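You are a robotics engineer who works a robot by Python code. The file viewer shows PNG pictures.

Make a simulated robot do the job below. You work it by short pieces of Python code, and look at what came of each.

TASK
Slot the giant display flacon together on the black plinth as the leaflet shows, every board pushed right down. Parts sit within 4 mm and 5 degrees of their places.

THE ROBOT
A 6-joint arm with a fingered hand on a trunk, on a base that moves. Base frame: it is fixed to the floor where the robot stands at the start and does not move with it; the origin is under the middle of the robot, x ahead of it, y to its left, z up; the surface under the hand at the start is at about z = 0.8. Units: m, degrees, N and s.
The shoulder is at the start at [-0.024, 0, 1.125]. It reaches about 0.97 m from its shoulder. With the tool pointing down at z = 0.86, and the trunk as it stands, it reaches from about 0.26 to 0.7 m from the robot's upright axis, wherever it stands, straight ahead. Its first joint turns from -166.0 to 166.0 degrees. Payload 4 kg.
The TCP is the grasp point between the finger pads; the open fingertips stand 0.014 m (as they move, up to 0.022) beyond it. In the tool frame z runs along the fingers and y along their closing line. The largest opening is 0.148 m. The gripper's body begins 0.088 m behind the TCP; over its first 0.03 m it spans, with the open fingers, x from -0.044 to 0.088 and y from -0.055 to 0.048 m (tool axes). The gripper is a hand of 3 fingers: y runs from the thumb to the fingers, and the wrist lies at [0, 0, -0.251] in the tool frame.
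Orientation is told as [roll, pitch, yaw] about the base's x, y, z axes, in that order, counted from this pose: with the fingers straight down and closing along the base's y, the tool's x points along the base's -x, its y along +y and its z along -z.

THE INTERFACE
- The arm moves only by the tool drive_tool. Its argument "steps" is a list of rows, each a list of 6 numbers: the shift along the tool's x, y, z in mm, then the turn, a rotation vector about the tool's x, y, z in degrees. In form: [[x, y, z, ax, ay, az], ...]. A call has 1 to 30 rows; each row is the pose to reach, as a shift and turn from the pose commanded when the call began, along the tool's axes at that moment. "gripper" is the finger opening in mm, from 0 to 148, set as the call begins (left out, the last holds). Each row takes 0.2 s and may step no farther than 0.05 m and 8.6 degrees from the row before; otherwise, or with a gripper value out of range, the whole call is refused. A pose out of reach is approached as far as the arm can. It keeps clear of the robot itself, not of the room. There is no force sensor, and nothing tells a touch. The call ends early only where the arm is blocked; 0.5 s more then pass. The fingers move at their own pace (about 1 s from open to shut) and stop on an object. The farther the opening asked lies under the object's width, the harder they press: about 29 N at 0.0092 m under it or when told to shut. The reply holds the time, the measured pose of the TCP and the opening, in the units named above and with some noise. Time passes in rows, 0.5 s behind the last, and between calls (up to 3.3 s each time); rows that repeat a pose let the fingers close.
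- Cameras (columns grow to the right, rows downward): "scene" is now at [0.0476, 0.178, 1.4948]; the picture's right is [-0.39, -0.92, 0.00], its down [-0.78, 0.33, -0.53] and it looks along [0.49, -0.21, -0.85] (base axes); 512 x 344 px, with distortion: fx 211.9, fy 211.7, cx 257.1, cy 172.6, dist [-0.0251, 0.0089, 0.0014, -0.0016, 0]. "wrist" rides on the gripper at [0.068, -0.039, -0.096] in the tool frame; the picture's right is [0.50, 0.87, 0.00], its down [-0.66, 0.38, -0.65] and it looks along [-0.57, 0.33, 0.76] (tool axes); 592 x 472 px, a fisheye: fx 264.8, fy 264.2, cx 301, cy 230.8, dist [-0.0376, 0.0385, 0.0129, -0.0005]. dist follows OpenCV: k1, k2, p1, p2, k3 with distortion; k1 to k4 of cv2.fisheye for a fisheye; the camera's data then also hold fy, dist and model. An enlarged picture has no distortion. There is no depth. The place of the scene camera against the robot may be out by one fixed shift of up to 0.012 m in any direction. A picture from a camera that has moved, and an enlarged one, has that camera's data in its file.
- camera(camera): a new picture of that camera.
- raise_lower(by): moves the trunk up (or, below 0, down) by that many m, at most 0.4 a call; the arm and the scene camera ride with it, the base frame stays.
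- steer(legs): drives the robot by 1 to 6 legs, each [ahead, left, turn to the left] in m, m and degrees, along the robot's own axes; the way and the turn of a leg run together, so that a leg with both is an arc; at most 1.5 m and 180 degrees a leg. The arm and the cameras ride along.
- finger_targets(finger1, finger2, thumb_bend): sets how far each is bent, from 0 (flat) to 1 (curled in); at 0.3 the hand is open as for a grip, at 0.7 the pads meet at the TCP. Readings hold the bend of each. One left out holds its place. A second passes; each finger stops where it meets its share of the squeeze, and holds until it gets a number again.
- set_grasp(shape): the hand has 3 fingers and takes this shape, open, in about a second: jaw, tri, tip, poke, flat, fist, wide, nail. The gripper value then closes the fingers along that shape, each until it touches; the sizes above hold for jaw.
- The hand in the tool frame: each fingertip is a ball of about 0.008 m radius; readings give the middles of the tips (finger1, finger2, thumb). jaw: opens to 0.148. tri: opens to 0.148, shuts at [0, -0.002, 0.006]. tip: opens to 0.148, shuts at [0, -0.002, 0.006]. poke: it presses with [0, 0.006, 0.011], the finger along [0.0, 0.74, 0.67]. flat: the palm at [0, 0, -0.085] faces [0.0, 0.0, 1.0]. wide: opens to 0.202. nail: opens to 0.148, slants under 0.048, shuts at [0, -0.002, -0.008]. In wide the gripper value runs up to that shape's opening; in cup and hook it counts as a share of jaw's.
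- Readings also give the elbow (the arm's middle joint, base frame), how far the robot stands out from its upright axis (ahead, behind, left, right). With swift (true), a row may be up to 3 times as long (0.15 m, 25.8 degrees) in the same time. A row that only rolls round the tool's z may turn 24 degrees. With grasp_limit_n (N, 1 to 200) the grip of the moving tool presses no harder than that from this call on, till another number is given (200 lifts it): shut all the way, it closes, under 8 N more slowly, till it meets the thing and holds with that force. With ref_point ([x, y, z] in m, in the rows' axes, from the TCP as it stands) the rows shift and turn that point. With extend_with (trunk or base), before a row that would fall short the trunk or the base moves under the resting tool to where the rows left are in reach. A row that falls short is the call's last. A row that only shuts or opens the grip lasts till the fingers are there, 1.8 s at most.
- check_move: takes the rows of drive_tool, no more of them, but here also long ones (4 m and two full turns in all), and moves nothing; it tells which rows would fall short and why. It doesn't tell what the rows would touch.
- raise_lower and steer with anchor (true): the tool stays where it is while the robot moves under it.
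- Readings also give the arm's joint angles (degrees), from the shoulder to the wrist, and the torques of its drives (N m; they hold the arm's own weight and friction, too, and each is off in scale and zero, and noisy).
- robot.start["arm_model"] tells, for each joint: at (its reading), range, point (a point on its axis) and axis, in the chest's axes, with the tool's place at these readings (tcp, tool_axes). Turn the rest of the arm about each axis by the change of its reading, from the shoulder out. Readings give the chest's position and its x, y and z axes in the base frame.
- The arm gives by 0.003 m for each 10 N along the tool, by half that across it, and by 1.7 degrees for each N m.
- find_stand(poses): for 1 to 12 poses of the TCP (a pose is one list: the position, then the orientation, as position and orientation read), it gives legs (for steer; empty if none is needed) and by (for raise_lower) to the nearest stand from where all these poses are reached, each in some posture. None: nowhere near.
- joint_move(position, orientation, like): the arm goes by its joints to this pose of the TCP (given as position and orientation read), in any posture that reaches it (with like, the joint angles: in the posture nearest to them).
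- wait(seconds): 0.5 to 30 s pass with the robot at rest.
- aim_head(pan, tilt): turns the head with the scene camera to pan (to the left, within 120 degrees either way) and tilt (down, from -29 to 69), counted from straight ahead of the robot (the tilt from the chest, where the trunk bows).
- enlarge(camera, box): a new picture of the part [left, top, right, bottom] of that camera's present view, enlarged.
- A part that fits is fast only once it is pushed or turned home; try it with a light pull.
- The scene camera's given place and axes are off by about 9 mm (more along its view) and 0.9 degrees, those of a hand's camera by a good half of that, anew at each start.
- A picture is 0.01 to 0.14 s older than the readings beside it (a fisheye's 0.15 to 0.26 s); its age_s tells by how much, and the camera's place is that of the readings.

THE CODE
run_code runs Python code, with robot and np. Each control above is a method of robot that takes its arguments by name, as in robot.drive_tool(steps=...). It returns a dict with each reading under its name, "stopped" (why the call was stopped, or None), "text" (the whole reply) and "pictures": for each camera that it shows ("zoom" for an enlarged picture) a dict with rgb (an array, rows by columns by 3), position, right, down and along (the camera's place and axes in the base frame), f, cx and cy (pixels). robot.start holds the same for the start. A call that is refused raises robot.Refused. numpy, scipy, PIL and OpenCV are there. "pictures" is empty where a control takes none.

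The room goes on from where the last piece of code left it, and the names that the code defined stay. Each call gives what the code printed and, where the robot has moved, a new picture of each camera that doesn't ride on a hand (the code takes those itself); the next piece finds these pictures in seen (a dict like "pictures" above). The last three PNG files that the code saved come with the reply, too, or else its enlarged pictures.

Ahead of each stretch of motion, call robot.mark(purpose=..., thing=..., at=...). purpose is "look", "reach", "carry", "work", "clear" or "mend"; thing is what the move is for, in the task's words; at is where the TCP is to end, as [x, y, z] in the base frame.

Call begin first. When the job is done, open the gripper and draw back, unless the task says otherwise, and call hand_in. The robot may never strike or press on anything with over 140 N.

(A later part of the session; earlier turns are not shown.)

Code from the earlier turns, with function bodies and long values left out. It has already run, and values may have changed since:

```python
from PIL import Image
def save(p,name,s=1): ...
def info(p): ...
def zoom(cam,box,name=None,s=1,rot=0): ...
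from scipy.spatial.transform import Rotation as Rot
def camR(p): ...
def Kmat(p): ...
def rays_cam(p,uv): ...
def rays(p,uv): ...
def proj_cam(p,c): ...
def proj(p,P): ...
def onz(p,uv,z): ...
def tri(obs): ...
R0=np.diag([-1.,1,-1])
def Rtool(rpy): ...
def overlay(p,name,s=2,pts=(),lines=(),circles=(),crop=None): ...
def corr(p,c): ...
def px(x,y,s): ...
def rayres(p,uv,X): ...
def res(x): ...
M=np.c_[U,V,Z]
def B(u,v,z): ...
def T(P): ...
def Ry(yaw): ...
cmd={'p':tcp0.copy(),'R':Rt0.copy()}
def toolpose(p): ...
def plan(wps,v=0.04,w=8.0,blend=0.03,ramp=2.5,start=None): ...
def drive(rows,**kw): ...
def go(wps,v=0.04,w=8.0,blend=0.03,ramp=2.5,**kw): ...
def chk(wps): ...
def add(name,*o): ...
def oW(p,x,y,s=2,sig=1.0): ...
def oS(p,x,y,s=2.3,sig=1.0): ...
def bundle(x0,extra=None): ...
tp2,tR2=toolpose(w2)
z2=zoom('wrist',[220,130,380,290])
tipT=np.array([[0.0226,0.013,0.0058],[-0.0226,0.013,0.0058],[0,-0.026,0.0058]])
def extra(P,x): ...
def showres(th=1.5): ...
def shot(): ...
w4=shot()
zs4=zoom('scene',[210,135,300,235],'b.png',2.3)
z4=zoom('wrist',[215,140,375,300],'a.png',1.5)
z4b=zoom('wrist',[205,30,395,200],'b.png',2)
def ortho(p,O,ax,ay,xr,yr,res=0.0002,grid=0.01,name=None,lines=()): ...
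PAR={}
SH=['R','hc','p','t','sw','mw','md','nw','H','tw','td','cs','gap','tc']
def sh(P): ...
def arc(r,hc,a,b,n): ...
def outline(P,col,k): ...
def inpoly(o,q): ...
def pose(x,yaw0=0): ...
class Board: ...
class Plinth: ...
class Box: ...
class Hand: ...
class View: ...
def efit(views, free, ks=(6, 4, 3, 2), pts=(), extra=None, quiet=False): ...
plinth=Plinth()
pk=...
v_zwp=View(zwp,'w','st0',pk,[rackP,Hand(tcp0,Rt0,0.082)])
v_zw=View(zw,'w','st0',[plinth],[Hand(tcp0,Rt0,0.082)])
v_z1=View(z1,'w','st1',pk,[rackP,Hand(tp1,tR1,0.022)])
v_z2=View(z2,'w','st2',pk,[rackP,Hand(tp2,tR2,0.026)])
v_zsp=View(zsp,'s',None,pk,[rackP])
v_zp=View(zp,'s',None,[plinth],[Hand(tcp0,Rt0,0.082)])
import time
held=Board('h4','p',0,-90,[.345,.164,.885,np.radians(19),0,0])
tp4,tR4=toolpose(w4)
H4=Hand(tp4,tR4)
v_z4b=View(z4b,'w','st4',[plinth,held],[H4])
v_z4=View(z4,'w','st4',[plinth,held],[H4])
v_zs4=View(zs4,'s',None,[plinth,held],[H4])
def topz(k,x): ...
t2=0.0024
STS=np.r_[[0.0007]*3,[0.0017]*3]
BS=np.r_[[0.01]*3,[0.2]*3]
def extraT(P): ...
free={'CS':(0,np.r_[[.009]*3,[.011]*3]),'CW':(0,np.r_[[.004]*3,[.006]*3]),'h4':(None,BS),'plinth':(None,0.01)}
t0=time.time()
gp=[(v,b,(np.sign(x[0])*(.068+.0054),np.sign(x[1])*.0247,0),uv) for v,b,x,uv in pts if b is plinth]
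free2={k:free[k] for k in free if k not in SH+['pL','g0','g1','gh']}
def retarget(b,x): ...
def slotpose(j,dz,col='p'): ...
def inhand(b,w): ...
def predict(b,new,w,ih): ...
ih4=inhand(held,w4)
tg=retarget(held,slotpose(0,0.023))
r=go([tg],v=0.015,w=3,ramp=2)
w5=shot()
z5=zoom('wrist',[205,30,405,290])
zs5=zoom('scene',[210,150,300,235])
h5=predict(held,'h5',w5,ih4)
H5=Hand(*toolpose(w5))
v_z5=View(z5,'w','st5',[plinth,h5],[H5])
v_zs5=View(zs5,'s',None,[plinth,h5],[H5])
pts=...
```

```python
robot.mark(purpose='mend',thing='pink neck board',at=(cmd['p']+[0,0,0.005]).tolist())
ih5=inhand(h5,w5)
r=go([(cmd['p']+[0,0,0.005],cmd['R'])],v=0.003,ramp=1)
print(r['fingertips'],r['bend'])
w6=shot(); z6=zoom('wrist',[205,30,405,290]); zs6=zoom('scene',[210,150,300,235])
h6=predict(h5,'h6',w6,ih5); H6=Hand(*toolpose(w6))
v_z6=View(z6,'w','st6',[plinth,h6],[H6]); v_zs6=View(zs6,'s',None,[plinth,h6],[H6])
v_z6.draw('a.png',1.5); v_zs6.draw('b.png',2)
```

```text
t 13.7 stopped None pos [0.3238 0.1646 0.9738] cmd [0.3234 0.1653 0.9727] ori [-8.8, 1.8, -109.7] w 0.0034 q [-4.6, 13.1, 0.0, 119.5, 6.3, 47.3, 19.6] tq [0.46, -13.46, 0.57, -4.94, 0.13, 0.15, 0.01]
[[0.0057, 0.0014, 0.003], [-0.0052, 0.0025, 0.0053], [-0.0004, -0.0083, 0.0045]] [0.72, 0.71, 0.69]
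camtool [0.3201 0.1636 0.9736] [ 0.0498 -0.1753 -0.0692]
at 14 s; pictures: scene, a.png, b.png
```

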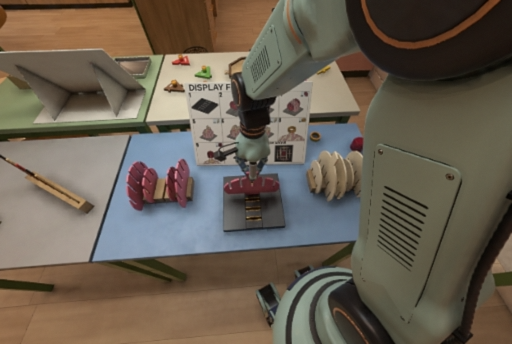

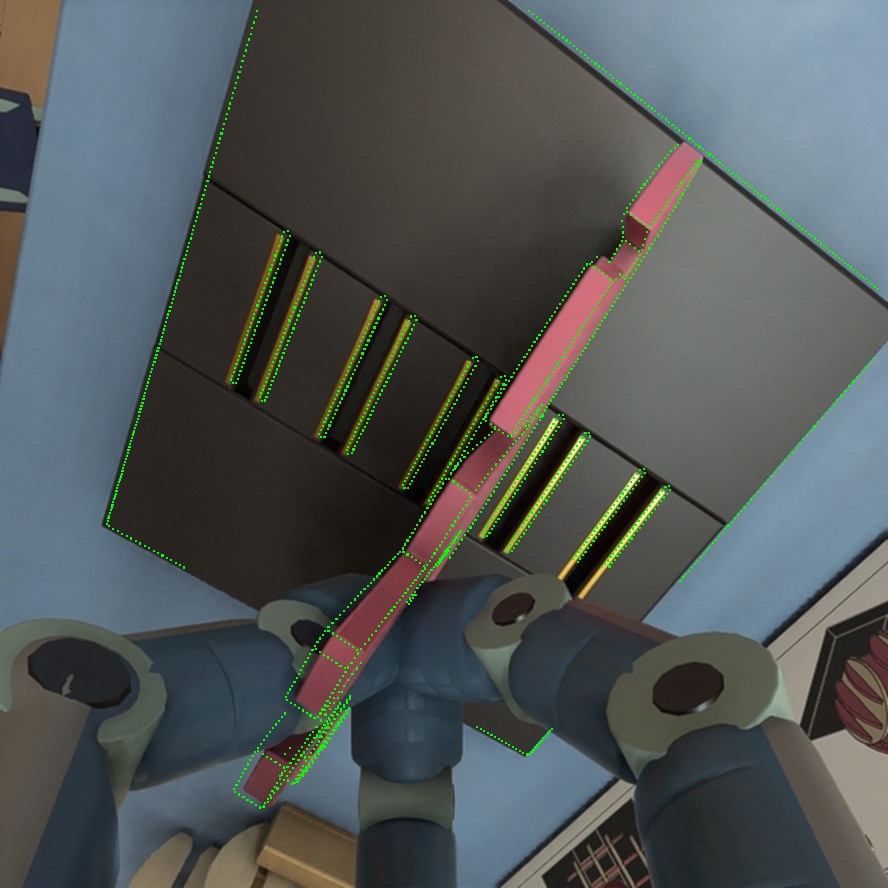

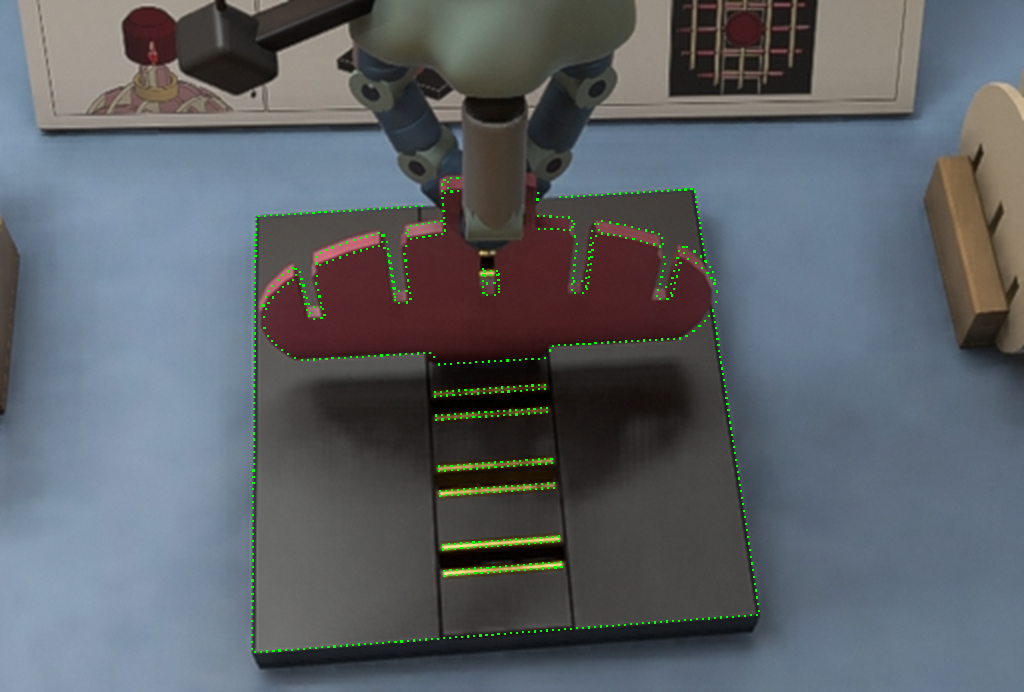

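```python
STS=np.r_[[0.0012]*3,[0.002]*3]
def toolpose_st(w,st):
    tp,tR=toolpose(w); x=PAR.get(st,np.zeros(6)); dR=Rot.from_rotvec(M@x[3:]).as_matrix(); c=w['position']
    return c+M@x[:3]+dR@(tp-c), dR@tR
def inhand(b,w,st):
    tp,tR=toolpose_st(w,st); p,R=b.pose(PAR); return tR.T@(p-tp),tR.T@R
def setpose(b,p,R):
    R0_=M@Rot.from_rotvec([0,0,np.radians(b.yaw0)]).as_matrix(); PAR[b.name]=np.r_[T(p),Rot.from_matrix(R0_.T@R).as_rotvec()]
def showih(ih):
    p,R=ih; print('in hand',np.round(p*1000,1),np.round(Rot.from_matrix(R0.T@R).as_rotvec(degrees=True),2))
ih5=inhand(h5,w5,'st5'); showih(ih5)
efit([View(z6,'w','st6',[plinth],[H6,h6])],{'st6':(0,STS)},ks=(6,4,2),quiet=True)
tp,tR=toolpose_st(w6,'st6'); setpose(h6,tp+tR@ih5[0],tR@ih5[1])
efit([v_z6,v_zs6],{'h6':(None,BS),'st6':(0,STS)},ks=(4,3,2))
ih6=inhand(h6,w6,'st6'); showih(ih6); print('tool',T(tp),T(cmd['p']))
robot.mark(purpose='carry',thing='pink neck board',at=retarget(h6,slotpose(0,0))[0].tolist())
tg=retarget(h6,slotpose(0,0.022)); print(T(tg[0]))
r=go([tg],v=0.01,w=2.5,ramp=2); print(r['fingertips'],r['bend'])
NS=[7]
def look(b,ih,others=(),wbox=[205,30,405,290],sbox=[210,150,300,235],ks=(5,3,2),draw=True,sc=1.5,fitheld=True):
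    n=NS[0]; NS[0]+=1; st='st%d'%n
    w=shot(); z=zoom('wrist',wbox); zs=zoom('scene',sbox) if sbox else None
    h=Board('h%d'%n,b.col,b.k,b.yaw0,np.zeros(6)); tp,tR=toolpose(w); setpose(h,tp+tR@ih[0],tR@ih[1]); H=Hand(tp,tR)
    efit([View(z,'w',st,[plinth]+list(others),[H,h])],{st:(0,STS)},ks=(8,5,3,2),quiet=True)
    tp,tR=toolpose_st(w,st); setpose(h,tp+tR@ih[0],tR@ih[1])
    vs=[View(z,'w',st,[plinth,h]+list(others),[H])]+([View(zs,'s',None,[plinth,h]+list(others),[H])] if zs else [])
    if fitheld: efit(vs,{h.name:(None,BS),st:(0,STS)},ks=ks)
    ih2=inhand(h,w,st); showih(ih2); print('tool',T(toolpose_st(w,st)[0]),'cmd',T(cmd['p']))
    if draw:
        vs[0].draw('a.png',sc)
        if zs: vs[1].draw('b.png',sc*1.3)
    return dict(w=w,st=st,h=h,ih=ih2,vs=vs)
L7=look(h6,ih6)
```

```text
in hand [ -4.3  30.3 129.3] [17.15 -1.86  0.45]
[('st6', 'plinth', 430, 0.18), ('st6', 'h6', 266, 0.31), ('s', 'plinth', 214, 0.24), ('s', 'h6', 149, 0.25)]
h6 [330.34 165.63 839.8    7.9    0.35  -0.62] +- [0.13 0.31 0.31 0.08 0.18 0.08]
st6 [ 0.98  0.86 -1.07  0.05 -0.01  0.05] +- [0.34 0.32 0.17 0.07 0.07 0.06]
in hand [ -3.3  29.6 129.7] [16.78 -1.56  0.41]
tool [0.3211 0.1647 0.9724] [0.3234 0.1653 0.9727]
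[0.3231 0.1661 0.9773]
t 15.1 stopped None pos [0.324  0.1655 0.9761] cmd [0.3231 0.1661 0.9773] ori [-16.7, 1.4, -109.6] w 0.0034 q [-3.2, 17.3, 0.0, 113.4, 8.5, 57.1, 16.9] tq [0.73, -14.82, 0.61, -5.15, 0.23, 0.26, -0.03]
[[0.0057, 0.0014, 0.003], [-0.0052, 0.0025, 0.0053], [-0.0004, -0.0083, 0.0045]] [0.72, 0.71, 0.69]
camtool [0.3223 0.1664 0.9766] [ 0.0123 -0.2965 -0.3479]
[('st7', 'plinth', 355, 0.22), ('st7', 'h7', 277, 0.28), ('s', 'plinth', 199, 0.26), ('s', 'h7', 180, 0.27)]
h7 [312.31 166.25 843.1    0.18   0.28  -0.29] +- [0.11 0.26 0.31 0.08 0.16 0.08]
st7 [-1.37 -0.69  0.05 -0.01 -0.05  0.05] +- [0.37 0.3  0.2  0.07 0.08 0.06]
in hand [ -2.9  29.8 130.5] [16.78 -1.23  0.44]
tool [0.3211 0.1657 0.9766] cmd [0.3231 0.1661 0.9773]
at 15 s; pictures: scene, a.png, b.png
```

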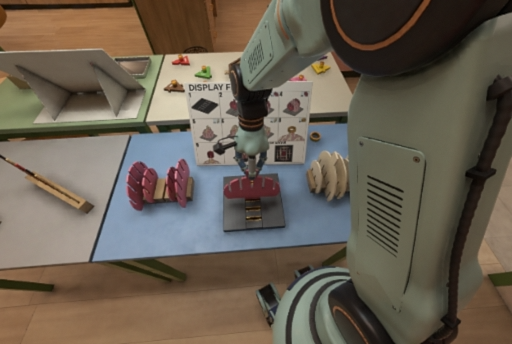

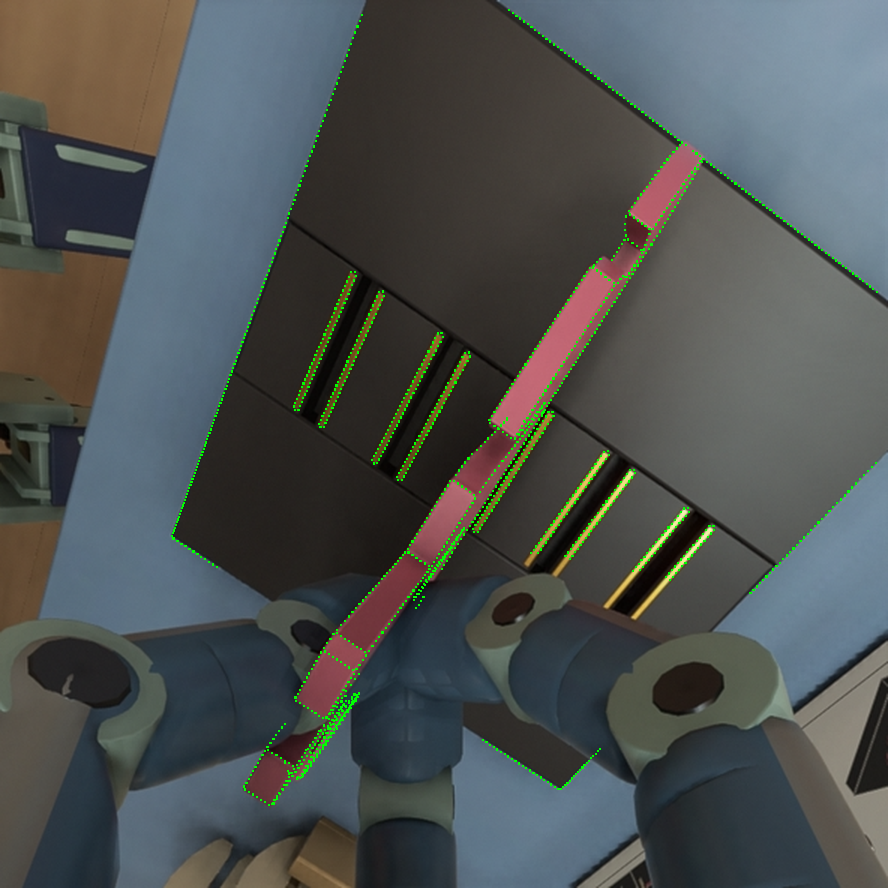

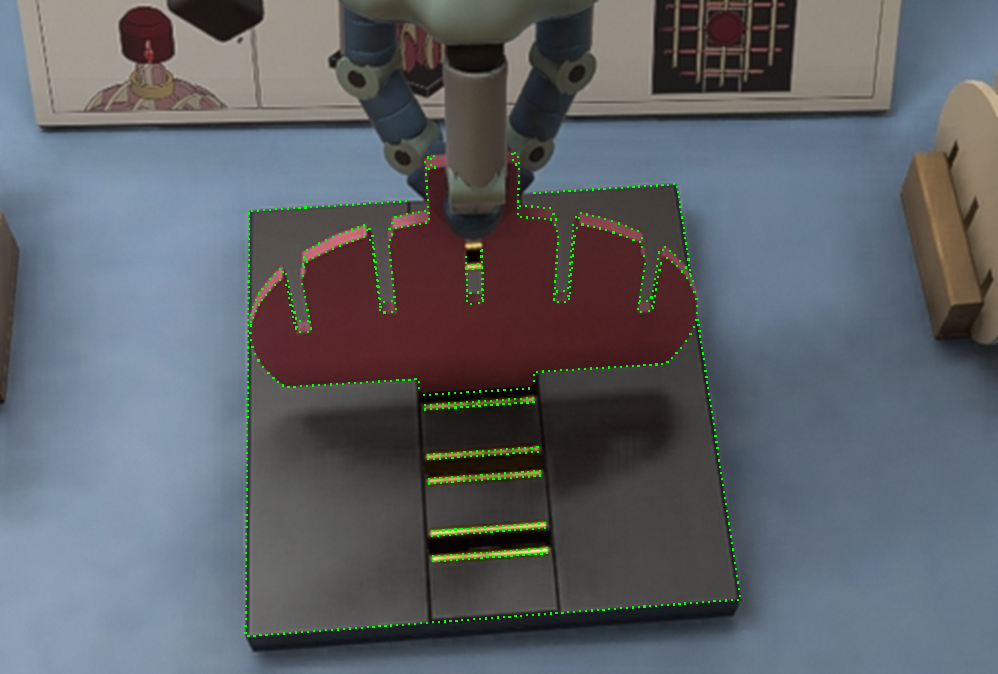

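```python
def crop_enh(p,box,name,s=6,g=0.5):
    a=p['rgb'][box[1]:box[3],box[0]:box[2]].astype(float); a=(a/max(a.max(),1))**g*255
    Image.fromarray(a.astype('uint8')).resize((int((box[2]-box[0])*s),int((box[3]-box[1])*s)),Image.BICUBIC).save(name)
vs=L7['vs'][1]; crop_enh(vs.p,[190,170,300,245],'a.png',9)
p_,R_=L7['h'].pose(PAR)
ortho(vs.cam(PAR),p_-R_[:,1]*0.0024,R_[:,0],R_[:,2],(-.04,.04),(-.03,.012),res=0.00008,grid=0.005,name='b.png');
p_,R_=plinth.pose(PAR)
ortho(v_z4b.cam(PAR),p_,-R_[:,1],R_[:,0],(-.04,.04),(-.085,-.02),res=0.00008,grid=0.005,name='c.png');
```

```text
at 15 s; pictures: a.png, b.png, c.png
```

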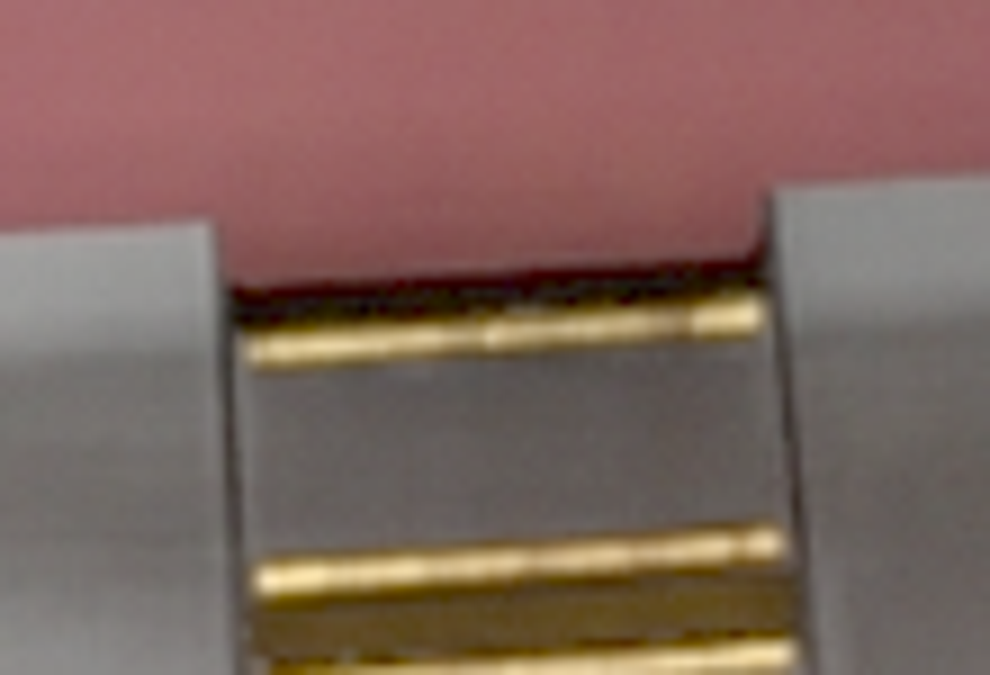

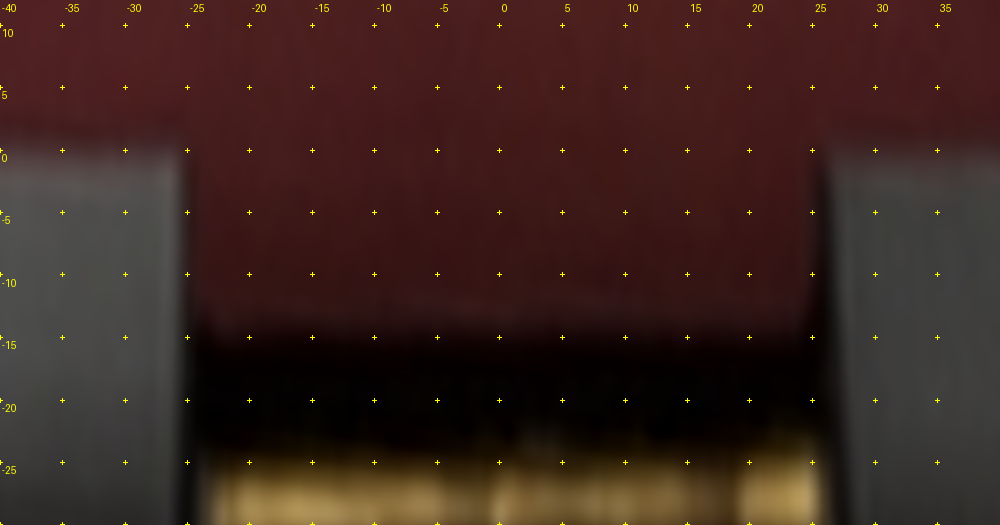

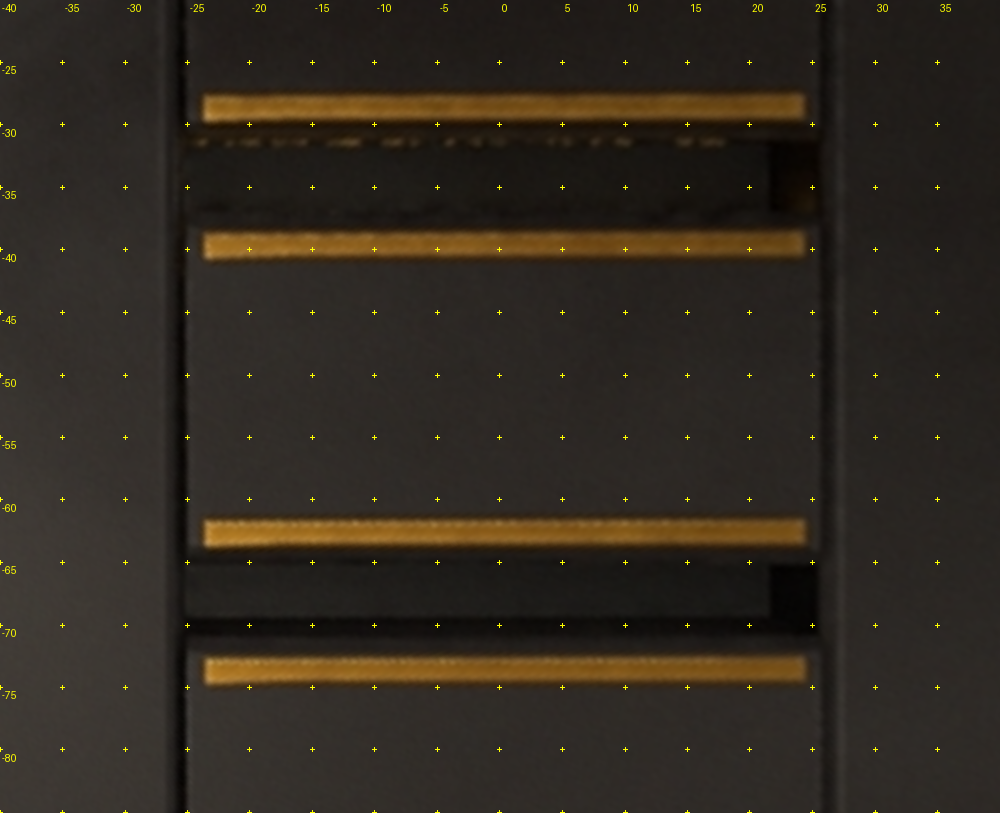

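```python
PAR['gh']=np.array([0.024]); PAR['tw']=np.array([0.025]); PAR['tc']=np.array([0.0015]); PAR['td']=np.array([0.0155]); PAR['plinth'][1]-=0.0002
h=L7['h']
r=go([retarget(h,slotpose(0,0.018)),retarget(h,slotpose(0,0.009))],v=0.004,w=1,blend=0.002,ramp=1.5)
L8=look(h,L7['ih'])
```

```text
t 16.6 stopped None pos [0.3221 0.167  0.97  ] cmd [0.3229 0.1658 0.966 ] ori [-17.3, 1.4, -108.9] w 0.0035 q [-3.2, 18.4, 0.0, 113.4, 8.8, 56.7, 16.2] tq [0.35, -11.23, 0.89, -3.61, -0.09, -0.29, -0.07]
camtool [0.3209 0.1655 0.9695] [ 0.4934  0.065  -0.1938]
[('st8', 'plinth', 355, 0.17), ('st8', 'h8', 271, 0.3), ('s', 'plinth', 195, 0.24), ('s', 'h8', 171, 0.2)]
h8 [309.12 166.31 836.36  -0.18  -0.     0.22] +- [0.12 0.25 0.28 0.09 0.15 0.08]
st8 [-2.04  0.68 -0.4   0.04  0.04  0.1 ] +- [0.36 0.3  0.18 0.07 0.08 0.06]
in hand [ -3.5  30.3 129.5] [17.19 -1.62  0.42]
tool [0.3189 0.1662 0.9691] cmd [0.3229 0.1658 0.966 ]
at 17 s; pictures: scene, a.png, b.png
```

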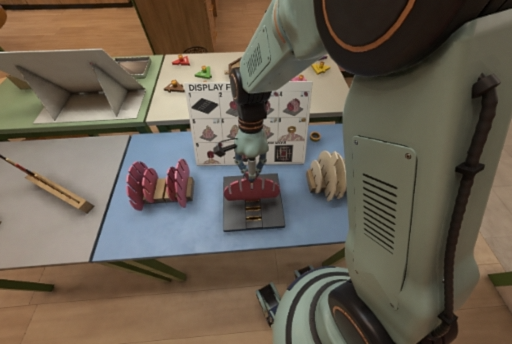

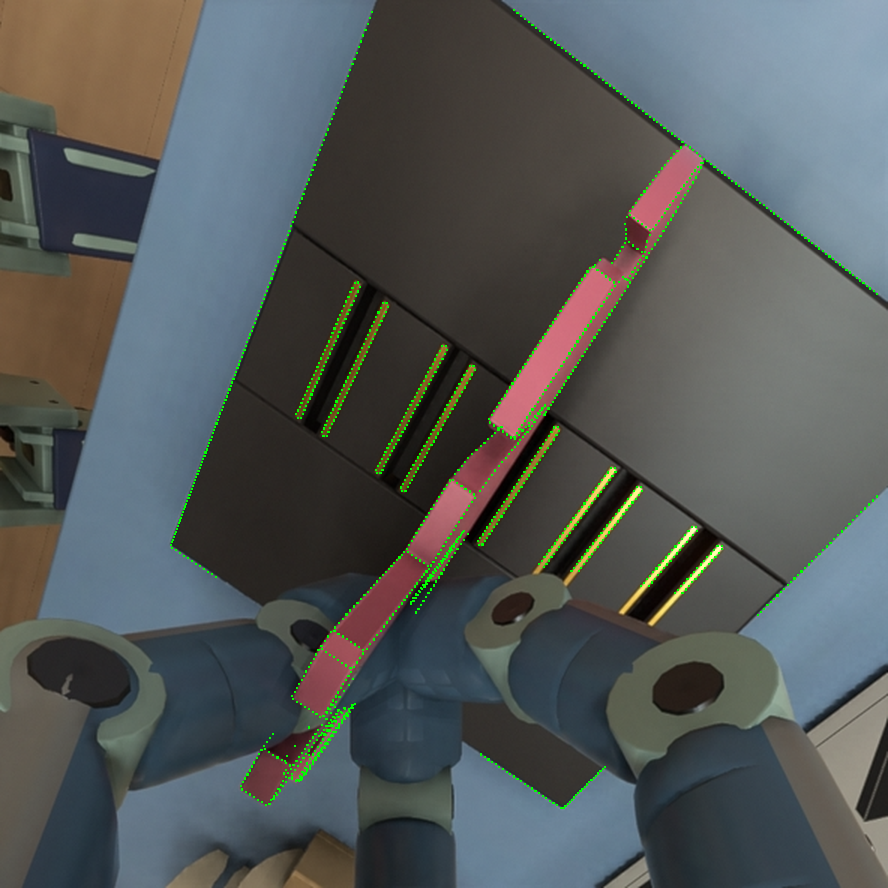

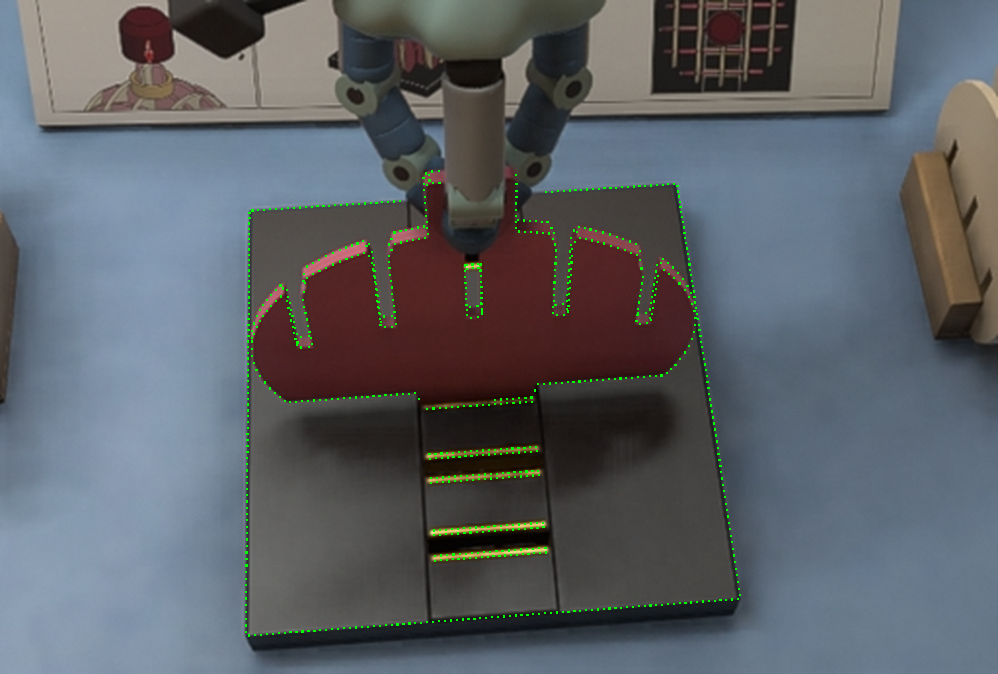

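```python
PAR['td']=np.array([0.014])
def gos(wps,hold=1,v=0.04,w=8.0,blend=0.03,ramp=2.5,**kw):
    rows=plan(wps,v,w,blend,ramp); return drive(np.vstack([rows]+[rows[-1:]]*hold),**kw)
robot.mark(purpose='mend',thing='pink neck board',at=retarget(L8['h'],slotpose(0,0))[0].tolist())
r=gos([(cmd['p']+M@[0,0,0.0065],cmd['R']),(cmd['p']+M@[0.0015,-0.001,0.007],cmd['R'])],v=0.004,blend=0.002,ramp=1)
L9=look(L8['h'],L8['ih'],draw=False)
```

```text
t 17.7 stopped None pos [0.3238 0.1662 0.9721] cmd [0.3244 0.1648 0.973 ] ori [-17.2, 1.4, -108.9] w 0.0035 q [-3.0, 18.1, 0.0, 112.9, 8.6, 57.3, 16.2] tq [0.18, -14.33, 0.56, -5.29, 0.14, 0.39, -0.01]
camtool [0.3233 0.1641 0.973 ] [ 0.4303  0.0747 -0.0856]
[('st9', 'plinth', 362, 0.21), ('st9', 'h9', 282, 0.28), ('s', 'plinth', 198, 0.24), ('s', 'h9', 176, 0.34)]
h9 [311.24 164.93 840.16  -0.45  -0.18   0.35] +- [0.11 0.27 0.29 0.08 0.17 0.08]
st9 [-1.71  0.83 -0.48  0.05  0.08  0.03] +- [0.37 0.31 0.19 0.07 0.08 0.06]
in hand [ -3.6  29.8 129.2] [16.95 -1.76  0.49]
tool [0.3215 0.1651 0.9724] cmd [0.3244 0.1648 0.973 ]
at 18 s; pictures: scene, 074_zoom.png, 075_zoom.png
```

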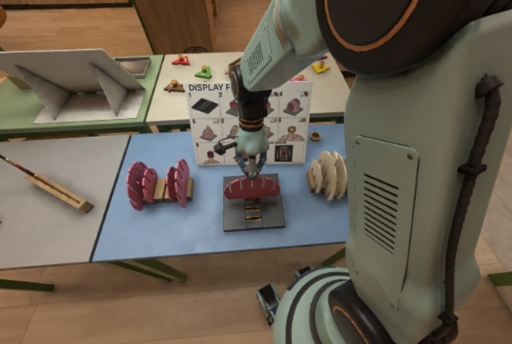

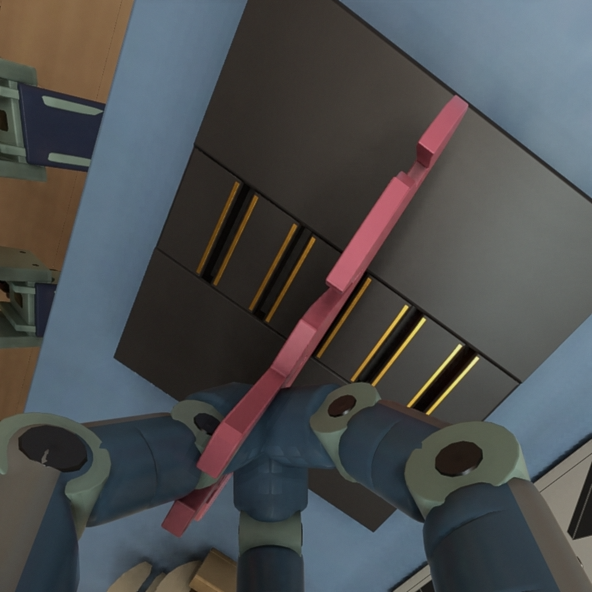

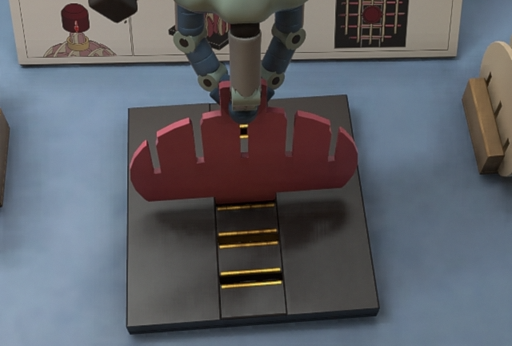

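```python
robot.mark(purpose='carry',thing='pink neck board',at=retarget(L9['h'],slotpose(0,0))[0].tolist())
tq0=np.array(r['joint torques']); base=cmd['p'].copy()
d=np.array(slotpose(0,0)[:3])-PAR[L9['h'].name][:3]; print(d)
r=gos([(base+M@[d[0]+0.0002,d[1],-0.002],cmd['R']),(base+M@[d[0]+0.0002,d[1],d[2]+0.008],cmd['R'])],v=0.004,blend=0.001,ramp=1,hold=0)
print(np.array(r['joint torques'])-tq0)
if r['joint torques'][1]-tq0[1]<1.8:
    r=gos([(base+M@[d[0]+0.0002,d[1],d[2]-0.003],cmd['R'])],v=0.004,ramp=1)
    print(np.array(r['joint torques'])-tq0)
L10=look(L9['h'],L9['ih'])
```

```text
[ 0.0005  0.0004 -0.0174]
t 19.0 stopped None pos [0.3247 0.1638 0.9636] cmd [0.3251 0.1652 0.9636] ori [-17.2, 1.4, -108.9] w 0.0035 q [-2.9, 19.2, 0.0, 113.1, 8.7, 56.0, 15.9] tq [0.08, -16.2, 0.45, -4.77, 0.15, 0.22, -0.01]
[-0.1  -1.87 -0.11  0.52  0.01 -0.17  0.  ]
t 20.0 stopped None pos [0.3253 0.1644 0.9561] cmd [0.3251 0.1652 0.9526] ori [-17.3, 1.4, -108.9] w 0.0035 q [-2.9, 20.2, 0.0, 113.2, 8.9, 55.1, 15.6] tq [1.01, -12.04, 0.38, -3.86, -0.01, -0.35, -0.01]
[ 0.83  2.29 -0.18  1.43 -0.15 -0.74  0.  ]
camtool [0.3251 0.1655 0.9553] [0.5475 0.1627 0.0747]
[('st10', 'plinth', 348, 0.17), ('st10', 'h10', 261, 0.3), ('s', 'plinth', 199, 0.23), ('s', 'h10', 164, 0.24)]
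h10 [312.17 164.91 822.76  -0.6   -0.14   0.35] +- [0.12 0.28 0.3  0.09 0.17 0.08]
st10 [-2.15 -0.19  0.17 -0.03  0.01 -0.07] +- [0.35 0.31 0.18 0.07 0.08 0.06]
in hand [ -3.8  29.6 129.8] [16.86 -1.71  0.43]
tool [0.3229 0.1652 0.9555] cmd [0.3251 0.1652 0.9526]
at 20 s; pictures: scene, a.png, b.png
```

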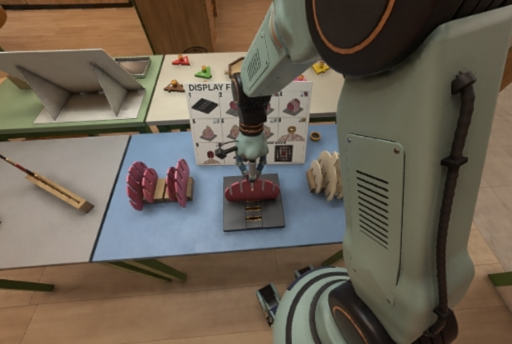

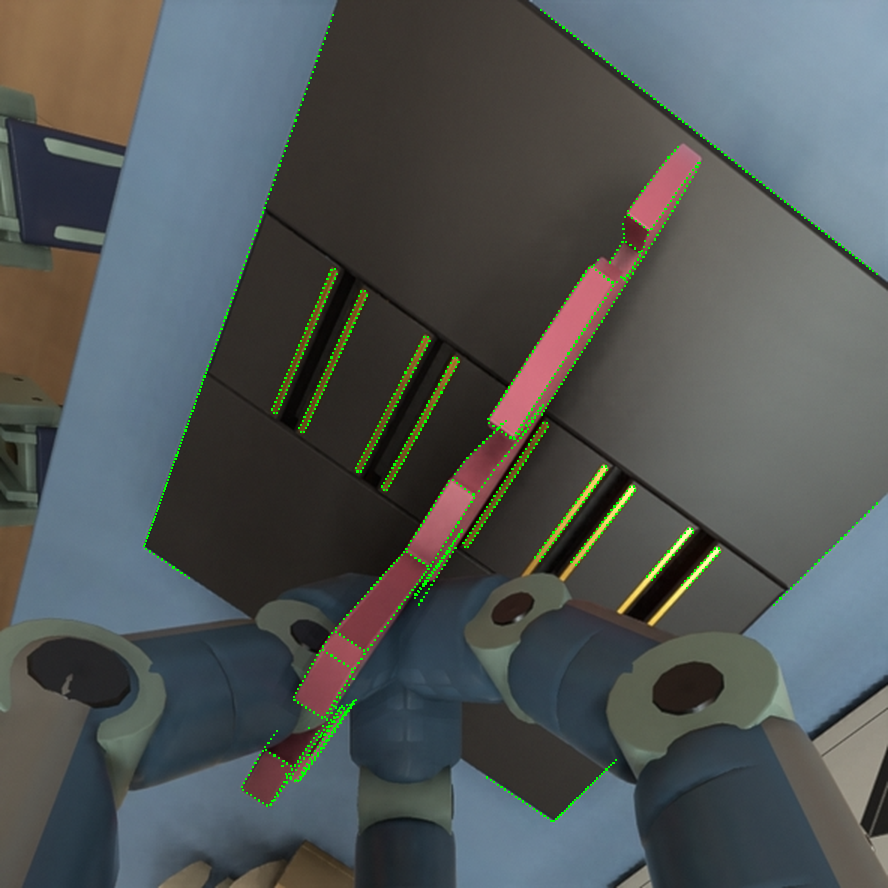

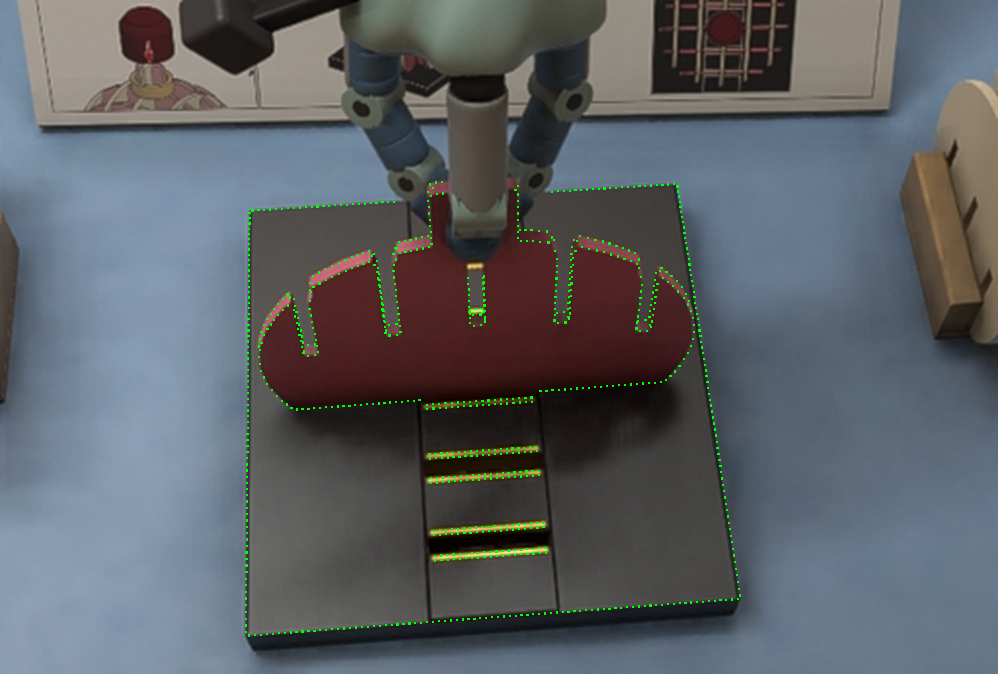

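```python
robot.mark(purpose='clear',thing='pink neck board',at=(cmd['p']+[0,0,0.06]).tolist())
r=drive([[0,0,0,0,0,0]],gripper=12); print(r['fingertips'],r['bend'])
def look_static(bs,movable=(),wbox=[205,30,405,290],sbox=[210,150,300,235],ks=(6,4,3,2),r_=0.012,sc=1.5,draw=True,occ=()):
    n=NS[0]; NS[0]+=1; st='st%d'%n
    w=shot(); z=zoom('wrist',wbox); zs=zoom('scene',sbox) if sbox else None; H=Hand(*toolpose(w),r_)
    vs=[View(z,'w',st,bs,[H]+list(occ))]+([View(zs,'s',None,bs,[H]+list(occ))] if zs else [])
    fixed=[b for b in bs if b not in movable]
    if fixed: efit([View(z,'w',st,fixed,[H]+list(movable)+list(occ))],{st:(0,STS)},ks=(8,5,3),quiet=True)
    fr={st:(0,STS)}; fr.update({b.name:(None,BS) for b in movable}); efit(vs,fr,ks=ks)
    print('tool',T(toolpose_st(w,st)[0]),'cmd',T(cmd['p']))
    if draw:
        vs[0].draw('a.png',sc)
        if zs: vs[1].draw('b.png',sc*1.3)
    return dict(w=w,st=st,vs=vs)
P0=Board('P0','p',0,-90,PAR[L10['h'].name])
L11=look_static([plinth,P0],[P0])
```

```text
t 21.0 stopped None pos [0.3249 0.1646 0.9531] cmd [0.3251 0.1652 0.9526] ori [-17.2, 1.4, -108.9] w 0.0125 q [-2.9, 20.3, 0.0, 113.3, 8.8, 54.8, 15.6] tq [0.03, -14.32, 0.73, -3.91, 0.09, 0.04, 0.03]
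[[0.0128, 0.0065, 0.0059], [-0.0123, 0.0064, 0.0063], [-0.0004, -0.015, 0.0056]] [0.67, 0.67, 0.66]
camtool [0.3231 0.1646 0.9542] [ 0.5285  0.0611 -0.0364]
[('st11', 'plinth', 347, 0.17), ('st11', 'P0', 148, 0.66), ('s', 'plinth', 198, 0.2), ('s', 'P0', 133, 0.53)]
st11 [-0.28  0.52 -0.5  -0.02 -0.02  0.02] +- [0.38 0.38 0.19 0.09 0.09 0.06]
P0 [311.25 165.29 823.38  -0.93   0.14  -0.33] +- [0.16 0.4  0.46 0.1  0.24 0.11]
tool [0.3228 0.165  0.9537] cmd [0.3251 0.1652 0.9526]
at 21 s; pictures: scene, a.png, b.png
```

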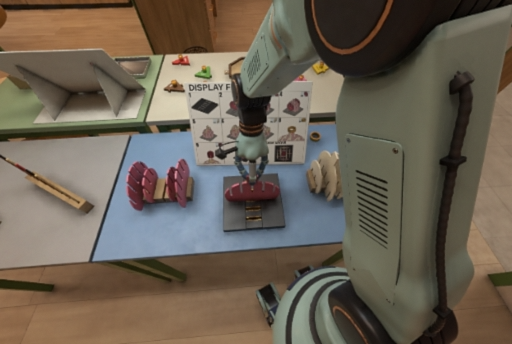

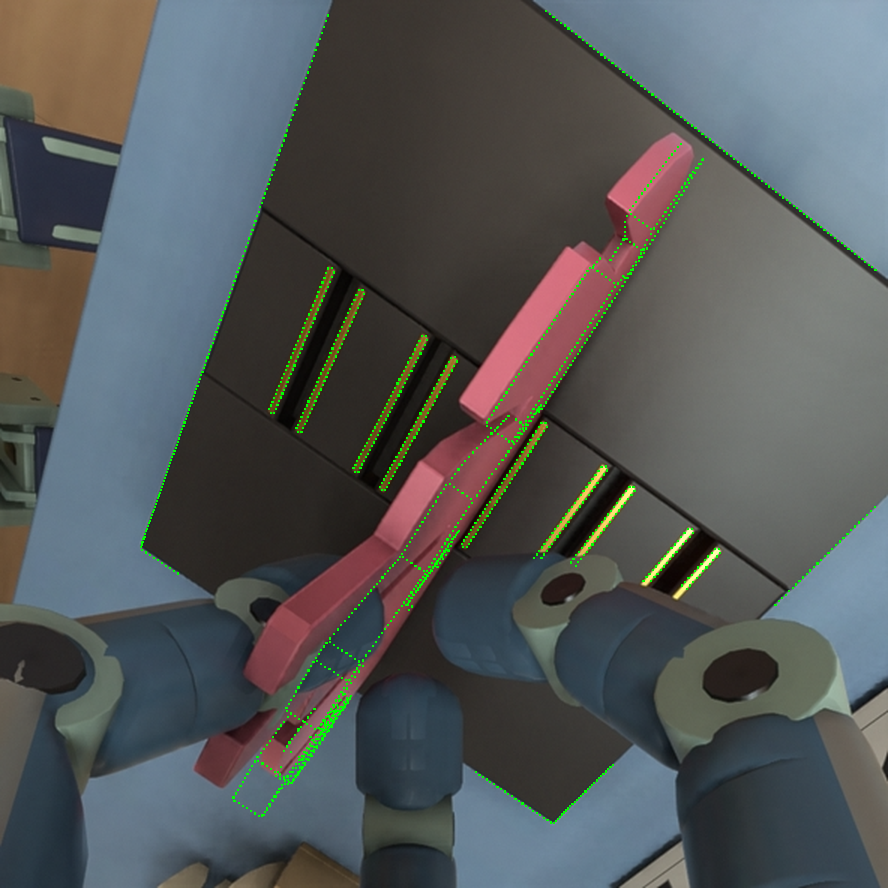

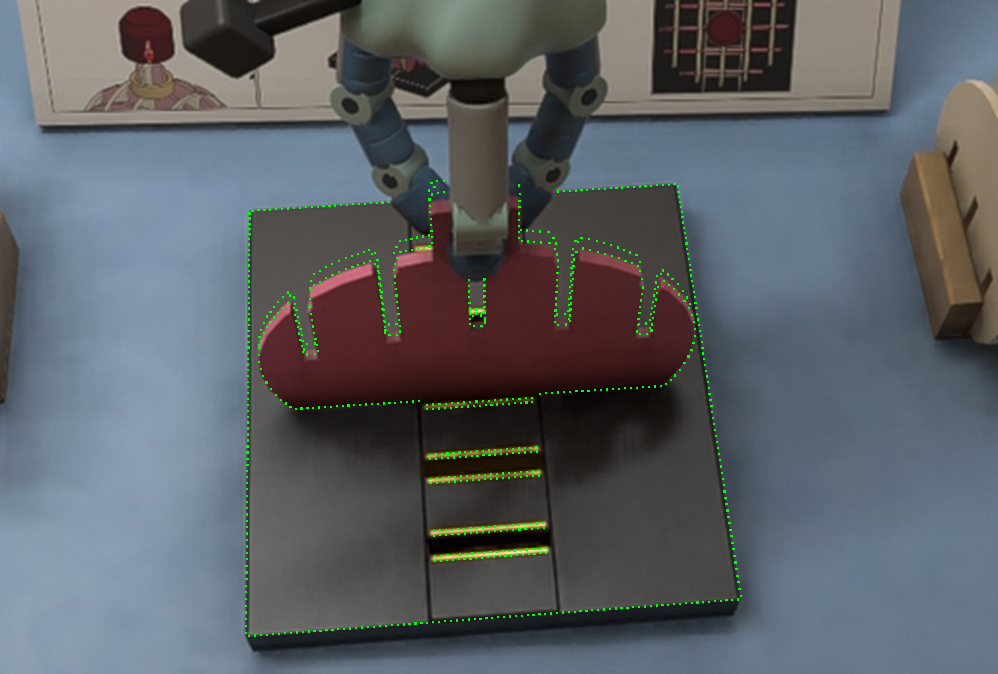

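```python
PAR['P0']=np.array([.3117,.165,.8228,np.radians(2.4),0,0.005])
efit(L11['vs'],{'P0':(None,BS),'st11':(0,STS)},ks=(6,4,3,2)); showih(inhand(P0,L11['w'],'st11'))
robot.mark(purpose='mend',thing='pink neck board',at=(cmd['p']+[0,0,-0.012]).tolist())
r=gos([(cmd['p']+[0,0,-0.012],cmd['R'])],v=0.004,ramp=1,gripper=17); print(r['fingertips'],r['bend'])
w=shot(); z=zoom('wrist',[205,30,405,290],'a.png',1.5); zs=zoom('scene',[210,150,300,235],'b.png',2)
```

```text
[('st11', 'plinth', 348, 0.16), ('st11', 'P0', 269, 0.23), ('s', 'plinth', 199, 0.2), ('s', 'P0', 163, 0.31)]
P0 [311.64 165.25 822.9    1.74   0.06   0.07] +- [0.11 0.2  0.26 0.09 0.13 0.07]
st11 [-0.44  0.47 -0.51 -0.01 -0.06  0.01] +- [0.35 0.29 0.17 0.07 0.08 0.06]
in hand [ -3.3  28.3 128.1] [19.03 -1.5   0.24]
t 22.3 stopped None pos [0.3251 0.1647 0.9413] cmd [0.3251 0.1652 0.9406] ori [-17.2, 1.3, -108.9] w 0.0165 q [-2.9, 21.6, 0.0, 113.9, 9.0, 53.0, 15.2] tq [-0.13, -16.05, 0.56, -4.53, 0.15, 0.21, 0.06]
[[0.013, 0.008, 0.0065], [-0.0138, 0.0081, 0.006], [0.0001, -0.0165, 0.0055]] [0.65, 0.65, 0.66]
camtool [0.3231 0.1642 0.9417] [ 0.432   0.0953 -0.0361]
at 22 s; pictures: scene, a.png, b.png
```

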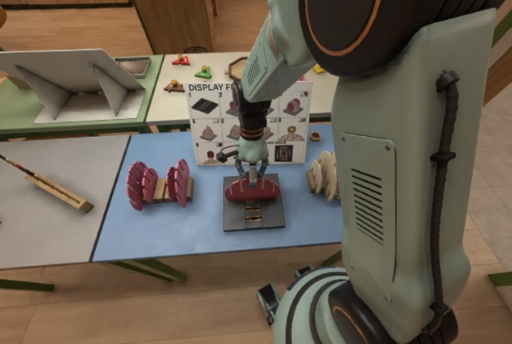

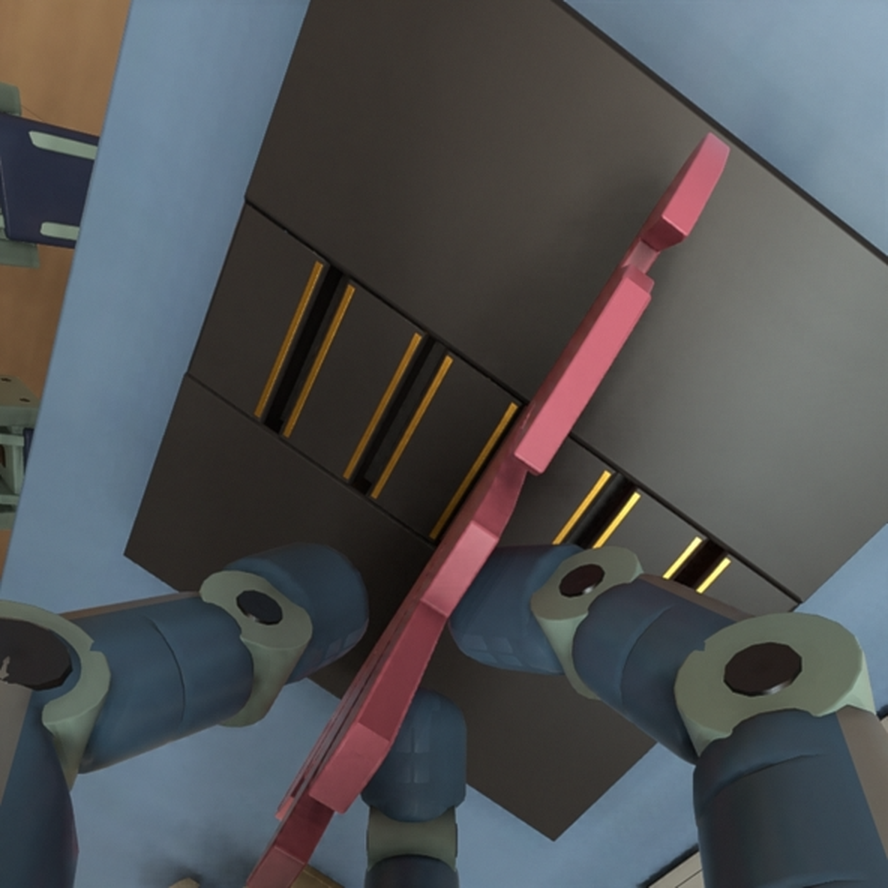

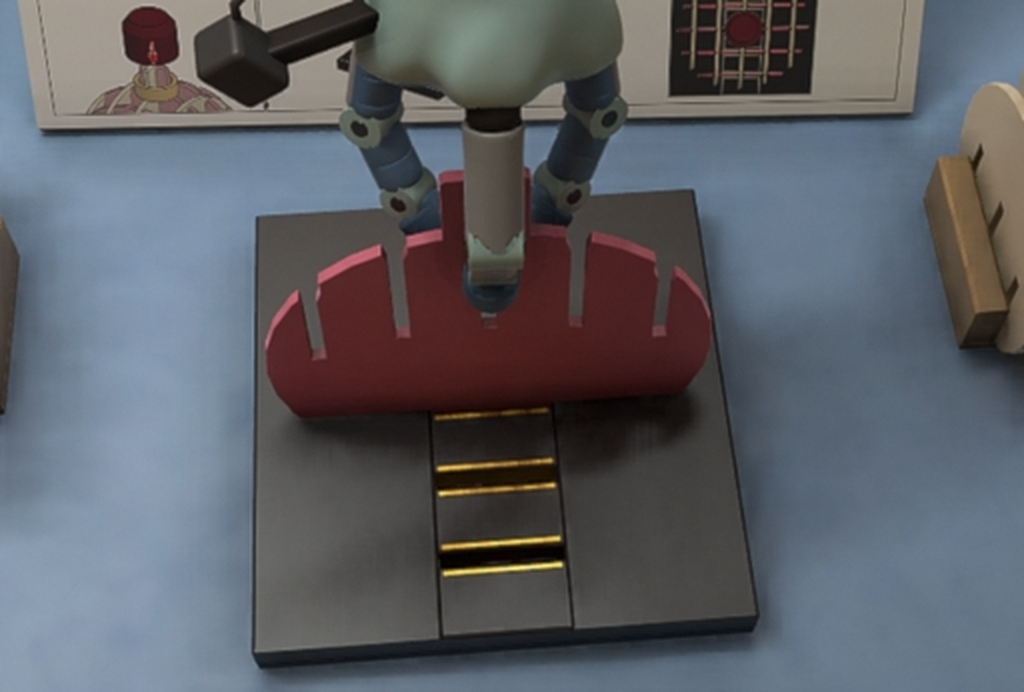

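```python
PAR['P0']=np.array([.3117,.165,.8228,np.radians(-3),0,0])
L12=look_static([plinth,P0],[P0],r_=0.0165,ks=(8,6,4,3,2)); showih(inhand(P0,L12['w'],L12['st']))
```

```text
camtool [0.3231 0.1642 0.9417] [ 0.432   0.0953 -0.0361]
[('st12', 'plinth', 335, 0.18), ('st12', 'P0', 341, 0.33), ('s', 'plinth', 194, 0.23), ('s', 'P0', 161, 0.32)]
st12 [-1.17 -0.2  -0.78  0.01 -0.04 -0.  ] +- [0.32 0.29 0.17 0.07 0.08 0.06]
P0 [311.95 164.89 822.93  -3.28  -0.12  -0.16] +- [0.1  0.28 0.27 0.09 0.18 0.07]
tool [0.322  0.164  0.9409] cmd [0.3251 0.1652 0.9406]
in hand [ -2.1  25.5 115.6] [14.03 -1.57 -0.06]
at 22 s; pictures: a.png, b.png
```

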